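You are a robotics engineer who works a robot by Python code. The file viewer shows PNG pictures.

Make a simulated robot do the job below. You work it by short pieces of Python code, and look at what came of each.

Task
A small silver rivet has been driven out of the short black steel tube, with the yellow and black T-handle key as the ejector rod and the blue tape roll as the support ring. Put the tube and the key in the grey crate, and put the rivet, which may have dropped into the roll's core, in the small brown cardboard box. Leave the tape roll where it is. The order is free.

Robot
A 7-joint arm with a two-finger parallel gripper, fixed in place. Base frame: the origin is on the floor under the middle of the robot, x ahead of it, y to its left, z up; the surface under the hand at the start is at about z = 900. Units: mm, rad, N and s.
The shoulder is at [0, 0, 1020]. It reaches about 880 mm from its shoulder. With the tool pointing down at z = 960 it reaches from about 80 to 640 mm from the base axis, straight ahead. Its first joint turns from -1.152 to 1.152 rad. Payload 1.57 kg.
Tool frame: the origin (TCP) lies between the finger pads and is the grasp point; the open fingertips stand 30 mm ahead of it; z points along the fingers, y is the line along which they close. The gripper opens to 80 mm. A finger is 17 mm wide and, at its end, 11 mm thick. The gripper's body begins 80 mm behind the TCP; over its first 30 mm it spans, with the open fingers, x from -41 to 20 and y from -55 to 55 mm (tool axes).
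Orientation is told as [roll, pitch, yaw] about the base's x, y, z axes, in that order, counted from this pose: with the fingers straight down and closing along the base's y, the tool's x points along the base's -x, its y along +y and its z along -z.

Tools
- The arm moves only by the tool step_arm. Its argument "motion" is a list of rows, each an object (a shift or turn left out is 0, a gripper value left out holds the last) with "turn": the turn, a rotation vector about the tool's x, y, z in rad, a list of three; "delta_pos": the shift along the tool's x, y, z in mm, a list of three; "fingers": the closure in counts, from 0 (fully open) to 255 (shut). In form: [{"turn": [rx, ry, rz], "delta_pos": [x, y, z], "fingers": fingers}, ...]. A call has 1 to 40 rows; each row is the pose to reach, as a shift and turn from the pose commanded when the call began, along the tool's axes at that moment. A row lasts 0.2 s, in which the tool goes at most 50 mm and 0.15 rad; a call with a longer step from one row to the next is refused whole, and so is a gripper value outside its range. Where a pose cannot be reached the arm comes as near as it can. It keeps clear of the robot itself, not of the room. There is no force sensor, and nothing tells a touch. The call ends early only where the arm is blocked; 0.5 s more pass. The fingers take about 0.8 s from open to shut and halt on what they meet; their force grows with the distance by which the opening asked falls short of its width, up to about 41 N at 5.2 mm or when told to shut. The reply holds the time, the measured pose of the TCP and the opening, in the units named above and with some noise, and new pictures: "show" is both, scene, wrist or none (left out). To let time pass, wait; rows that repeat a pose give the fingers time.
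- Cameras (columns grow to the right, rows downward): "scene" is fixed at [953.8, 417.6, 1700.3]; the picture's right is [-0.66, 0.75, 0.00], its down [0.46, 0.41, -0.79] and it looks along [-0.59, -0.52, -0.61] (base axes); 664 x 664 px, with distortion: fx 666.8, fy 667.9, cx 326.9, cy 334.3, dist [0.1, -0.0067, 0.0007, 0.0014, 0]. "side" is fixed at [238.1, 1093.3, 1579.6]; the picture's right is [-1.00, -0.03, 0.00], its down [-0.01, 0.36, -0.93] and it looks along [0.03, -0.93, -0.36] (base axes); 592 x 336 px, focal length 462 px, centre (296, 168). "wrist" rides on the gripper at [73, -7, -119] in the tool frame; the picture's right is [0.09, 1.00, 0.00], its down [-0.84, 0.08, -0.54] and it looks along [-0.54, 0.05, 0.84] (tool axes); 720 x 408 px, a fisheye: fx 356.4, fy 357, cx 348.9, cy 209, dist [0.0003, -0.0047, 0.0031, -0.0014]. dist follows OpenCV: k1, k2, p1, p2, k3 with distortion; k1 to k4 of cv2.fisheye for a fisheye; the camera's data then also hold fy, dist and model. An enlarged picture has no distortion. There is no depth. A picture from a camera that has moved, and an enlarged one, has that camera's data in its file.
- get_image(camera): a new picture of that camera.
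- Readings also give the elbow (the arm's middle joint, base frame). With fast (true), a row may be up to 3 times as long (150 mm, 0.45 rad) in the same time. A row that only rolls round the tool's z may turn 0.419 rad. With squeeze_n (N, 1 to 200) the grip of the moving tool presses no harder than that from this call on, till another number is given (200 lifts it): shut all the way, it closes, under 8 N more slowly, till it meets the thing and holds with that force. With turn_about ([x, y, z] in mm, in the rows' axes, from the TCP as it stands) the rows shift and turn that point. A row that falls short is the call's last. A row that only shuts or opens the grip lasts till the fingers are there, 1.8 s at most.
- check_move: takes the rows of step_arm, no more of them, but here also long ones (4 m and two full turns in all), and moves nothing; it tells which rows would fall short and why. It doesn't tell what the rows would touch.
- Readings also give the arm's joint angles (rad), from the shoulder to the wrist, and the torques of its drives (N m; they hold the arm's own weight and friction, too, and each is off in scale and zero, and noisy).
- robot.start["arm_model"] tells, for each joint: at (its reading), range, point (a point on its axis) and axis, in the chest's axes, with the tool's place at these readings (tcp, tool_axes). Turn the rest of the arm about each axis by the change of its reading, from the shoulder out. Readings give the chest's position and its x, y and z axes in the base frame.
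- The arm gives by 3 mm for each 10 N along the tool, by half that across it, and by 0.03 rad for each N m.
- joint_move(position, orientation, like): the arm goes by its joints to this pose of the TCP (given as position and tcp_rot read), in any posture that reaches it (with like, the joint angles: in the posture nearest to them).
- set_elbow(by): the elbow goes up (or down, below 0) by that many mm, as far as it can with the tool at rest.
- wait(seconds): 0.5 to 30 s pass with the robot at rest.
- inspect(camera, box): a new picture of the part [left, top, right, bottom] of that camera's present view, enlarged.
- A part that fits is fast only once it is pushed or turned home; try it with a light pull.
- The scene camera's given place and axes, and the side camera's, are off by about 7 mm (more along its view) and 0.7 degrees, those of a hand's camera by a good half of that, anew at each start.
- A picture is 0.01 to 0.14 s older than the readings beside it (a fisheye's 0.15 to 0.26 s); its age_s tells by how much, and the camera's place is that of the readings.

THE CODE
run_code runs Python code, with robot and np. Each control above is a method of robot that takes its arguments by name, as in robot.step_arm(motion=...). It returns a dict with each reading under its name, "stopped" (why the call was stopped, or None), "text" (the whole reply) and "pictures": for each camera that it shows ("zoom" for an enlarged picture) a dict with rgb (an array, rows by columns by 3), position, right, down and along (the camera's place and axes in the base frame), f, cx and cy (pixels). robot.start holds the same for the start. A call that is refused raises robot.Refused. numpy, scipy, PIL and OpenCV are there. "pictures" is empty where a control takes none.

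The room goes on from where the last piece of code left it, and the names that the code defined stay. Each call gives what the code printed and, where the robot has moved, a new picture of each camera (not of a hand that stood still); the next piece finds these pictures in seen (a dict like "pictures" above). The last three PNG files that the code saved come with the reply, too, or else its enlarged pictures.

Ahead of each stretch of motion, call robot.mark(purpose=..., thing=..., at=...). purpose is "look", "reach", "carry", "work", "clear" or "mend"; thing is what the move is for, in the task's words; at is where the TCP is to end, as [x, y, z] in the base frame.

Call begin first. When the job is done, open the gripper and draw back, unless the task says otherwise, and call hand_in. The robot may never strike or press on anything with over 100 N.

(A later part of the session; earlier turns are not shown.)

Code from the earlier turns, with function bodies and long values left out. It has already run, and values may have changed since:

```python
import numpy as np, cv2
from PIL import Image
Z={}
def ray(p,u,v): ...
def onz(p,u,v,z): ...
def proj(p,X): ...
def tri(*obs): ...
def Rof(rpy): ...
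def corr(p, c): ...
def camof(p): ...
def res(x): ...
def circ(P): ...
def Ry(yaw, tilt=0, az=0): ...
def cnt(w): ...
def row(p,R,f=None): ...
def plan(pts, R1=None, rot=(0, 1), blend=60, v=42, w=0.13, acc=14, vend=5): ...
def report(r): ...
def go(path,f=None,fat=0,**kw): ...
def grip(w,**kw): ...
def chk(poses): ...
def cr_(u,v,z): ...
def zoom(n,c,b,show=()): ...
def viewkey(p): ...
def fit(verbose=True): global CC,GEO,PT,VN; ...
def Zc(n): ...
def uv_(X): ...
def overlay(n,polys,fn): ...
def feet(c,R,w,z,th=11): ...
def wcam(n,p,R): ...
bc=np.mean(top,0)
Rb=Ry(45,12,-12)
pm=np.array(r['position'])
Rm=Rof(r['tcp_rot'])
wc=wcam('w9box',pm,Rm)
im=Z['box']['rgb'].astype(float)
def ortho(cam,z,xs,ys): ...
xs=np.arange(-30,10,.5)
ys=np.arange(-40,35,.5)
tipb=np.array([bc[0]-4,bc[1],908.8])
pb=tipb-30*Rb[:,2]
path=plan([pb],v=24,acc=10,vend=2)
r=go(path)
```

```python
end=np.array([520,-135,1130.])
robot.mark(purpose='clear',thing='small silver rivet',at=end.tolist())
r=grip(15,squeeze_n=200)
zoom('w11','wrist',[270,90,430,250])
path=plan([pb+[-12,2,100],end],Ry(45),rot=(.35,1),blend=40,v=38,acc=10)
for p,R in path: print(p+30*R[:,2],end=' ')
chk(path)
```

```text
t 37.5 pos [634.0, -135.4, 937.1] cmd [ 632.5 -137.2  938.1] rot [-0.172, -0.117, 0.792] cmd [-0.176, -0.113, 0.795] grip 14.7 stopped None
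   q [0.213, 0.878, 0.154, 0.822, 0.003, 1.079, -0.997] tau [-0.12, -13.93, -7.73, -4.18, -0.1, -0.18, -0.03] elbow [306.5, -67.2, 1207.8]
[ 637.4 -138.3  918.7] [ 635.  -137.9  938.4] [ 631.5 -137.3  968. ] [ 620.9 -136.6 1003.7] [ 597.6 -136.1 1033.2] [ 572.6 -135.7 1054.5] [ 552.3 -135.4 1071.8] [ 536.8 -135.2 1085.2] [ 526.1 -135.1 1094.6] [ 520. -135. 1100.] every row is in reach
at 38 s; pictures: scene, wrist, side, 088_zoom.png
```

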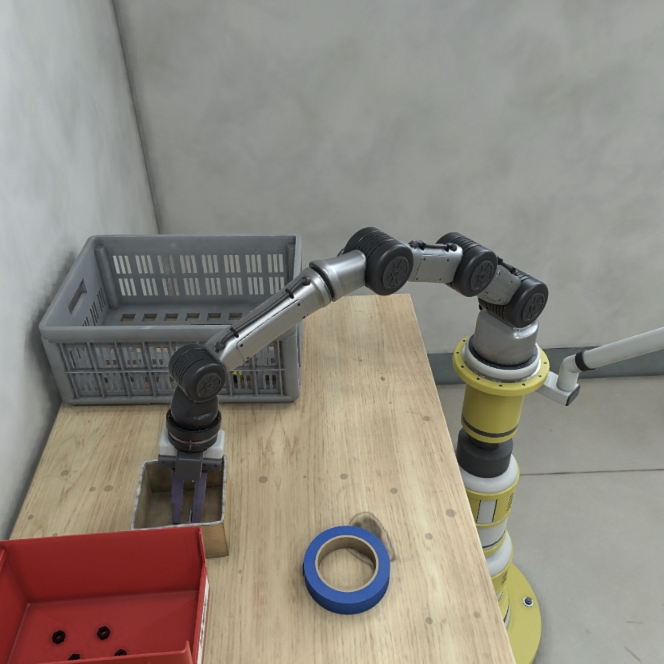

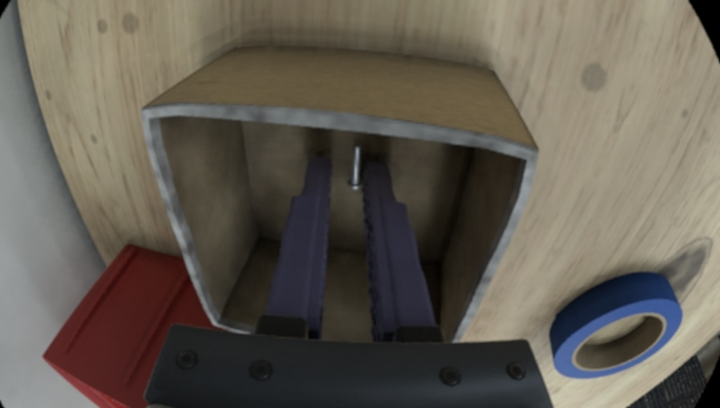

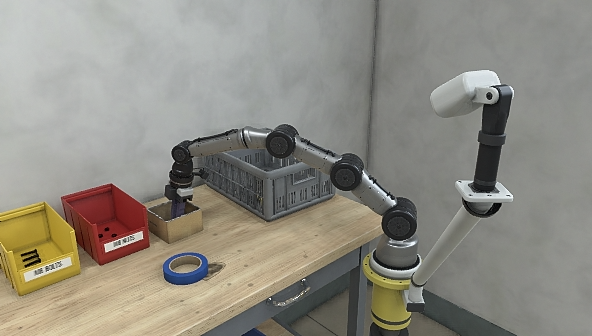

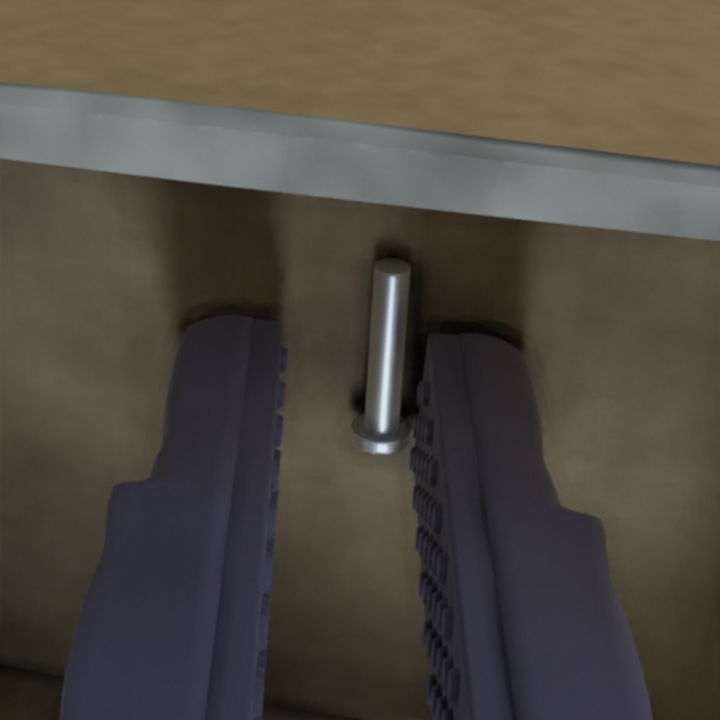

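```python
r=go(path,f=0,fat=4)
zoom('f_box','scene',[115,440,245,570])
zoom('f_crate','wrist',[60,0,480,200])
zoom('f_roll','scene',[290,505,410,625])
```

```text
t 39.9 pos [519.3, -136.2, 1128.7] cmd [ 520. -135. 1130.] rot [0.001, 0.0, 0.781] cmd [0.0, 0.0, 0.785] grip 80.0 stopped None
   q [0.257, 0.668, -0.007, 0.81, 0.002, 1.67, -1.037] tau [-0.18, -12.32, -7.47, -4.61, -0.11, 0.02, -0.04] elbow [243.0, -61.4, 1290.0]
at 40 s; pictures: scene, wrist, side, 092_zoom.png, 093_zoom.png, 094_zoom.png
```

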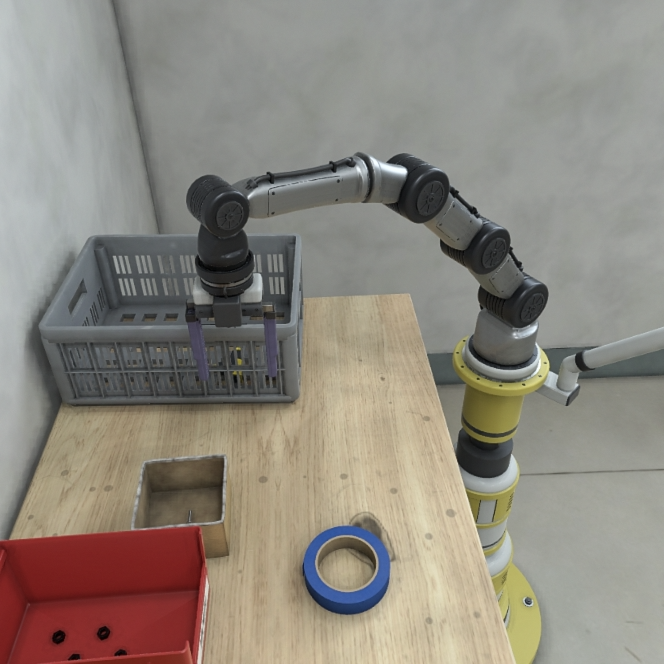

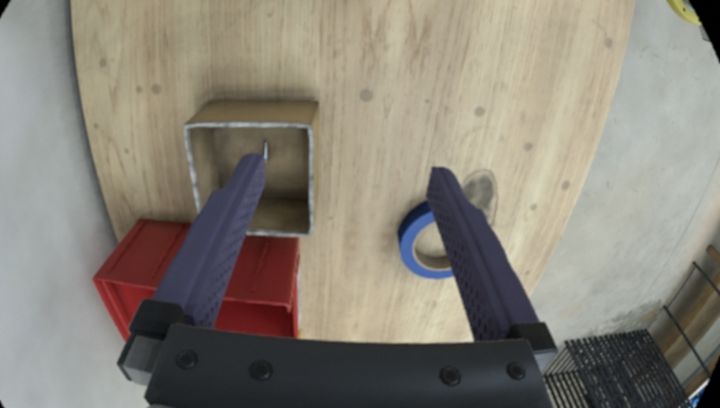

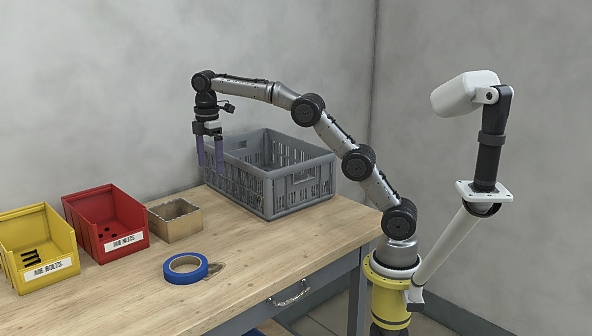

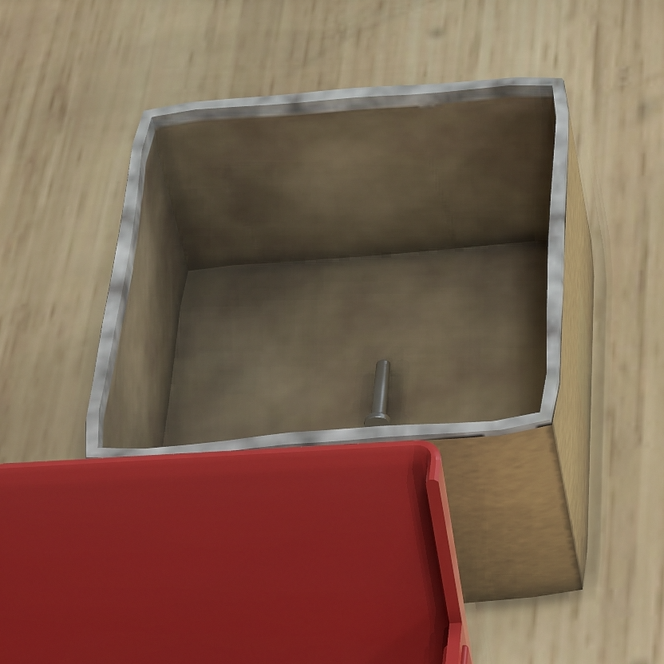

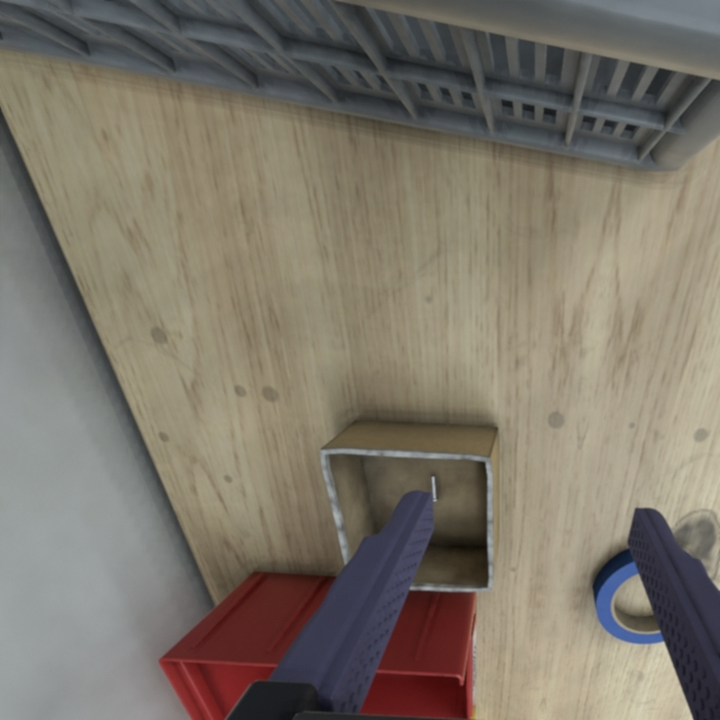

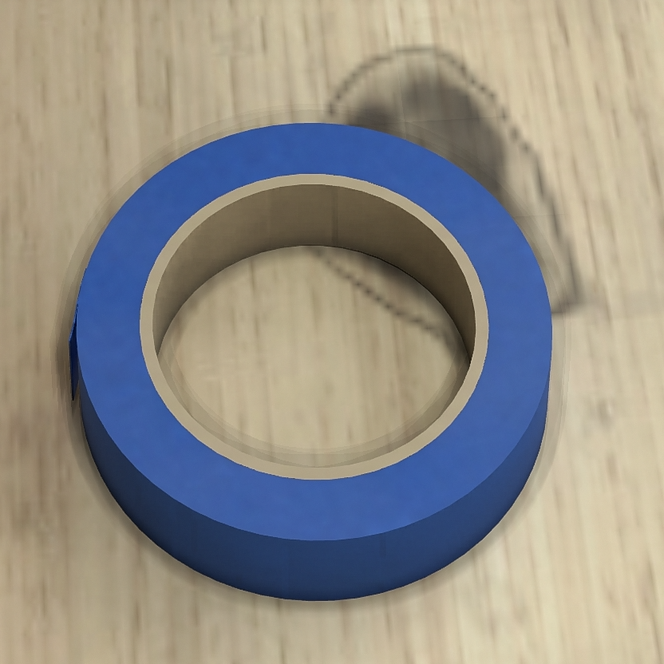

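```python
zoom('f_cr','scene',[130,285,290,410])
print(onz(Zc('f_box'),562,79,970)-onz(Zc('box'),548,80,970))
```

```text
[-2.8  2.7  0. ]
at 40 s; pictures: 096_zoom.png
```

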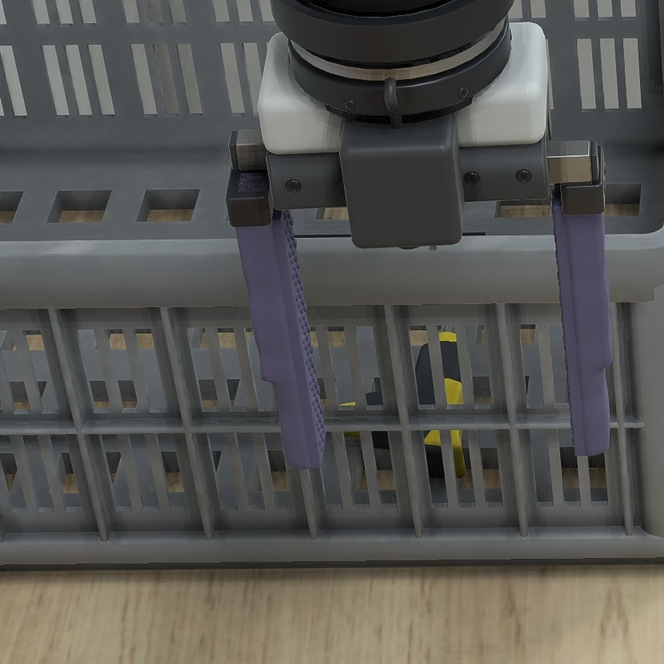

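Request:
hand_in()

```text
Handed in.
```

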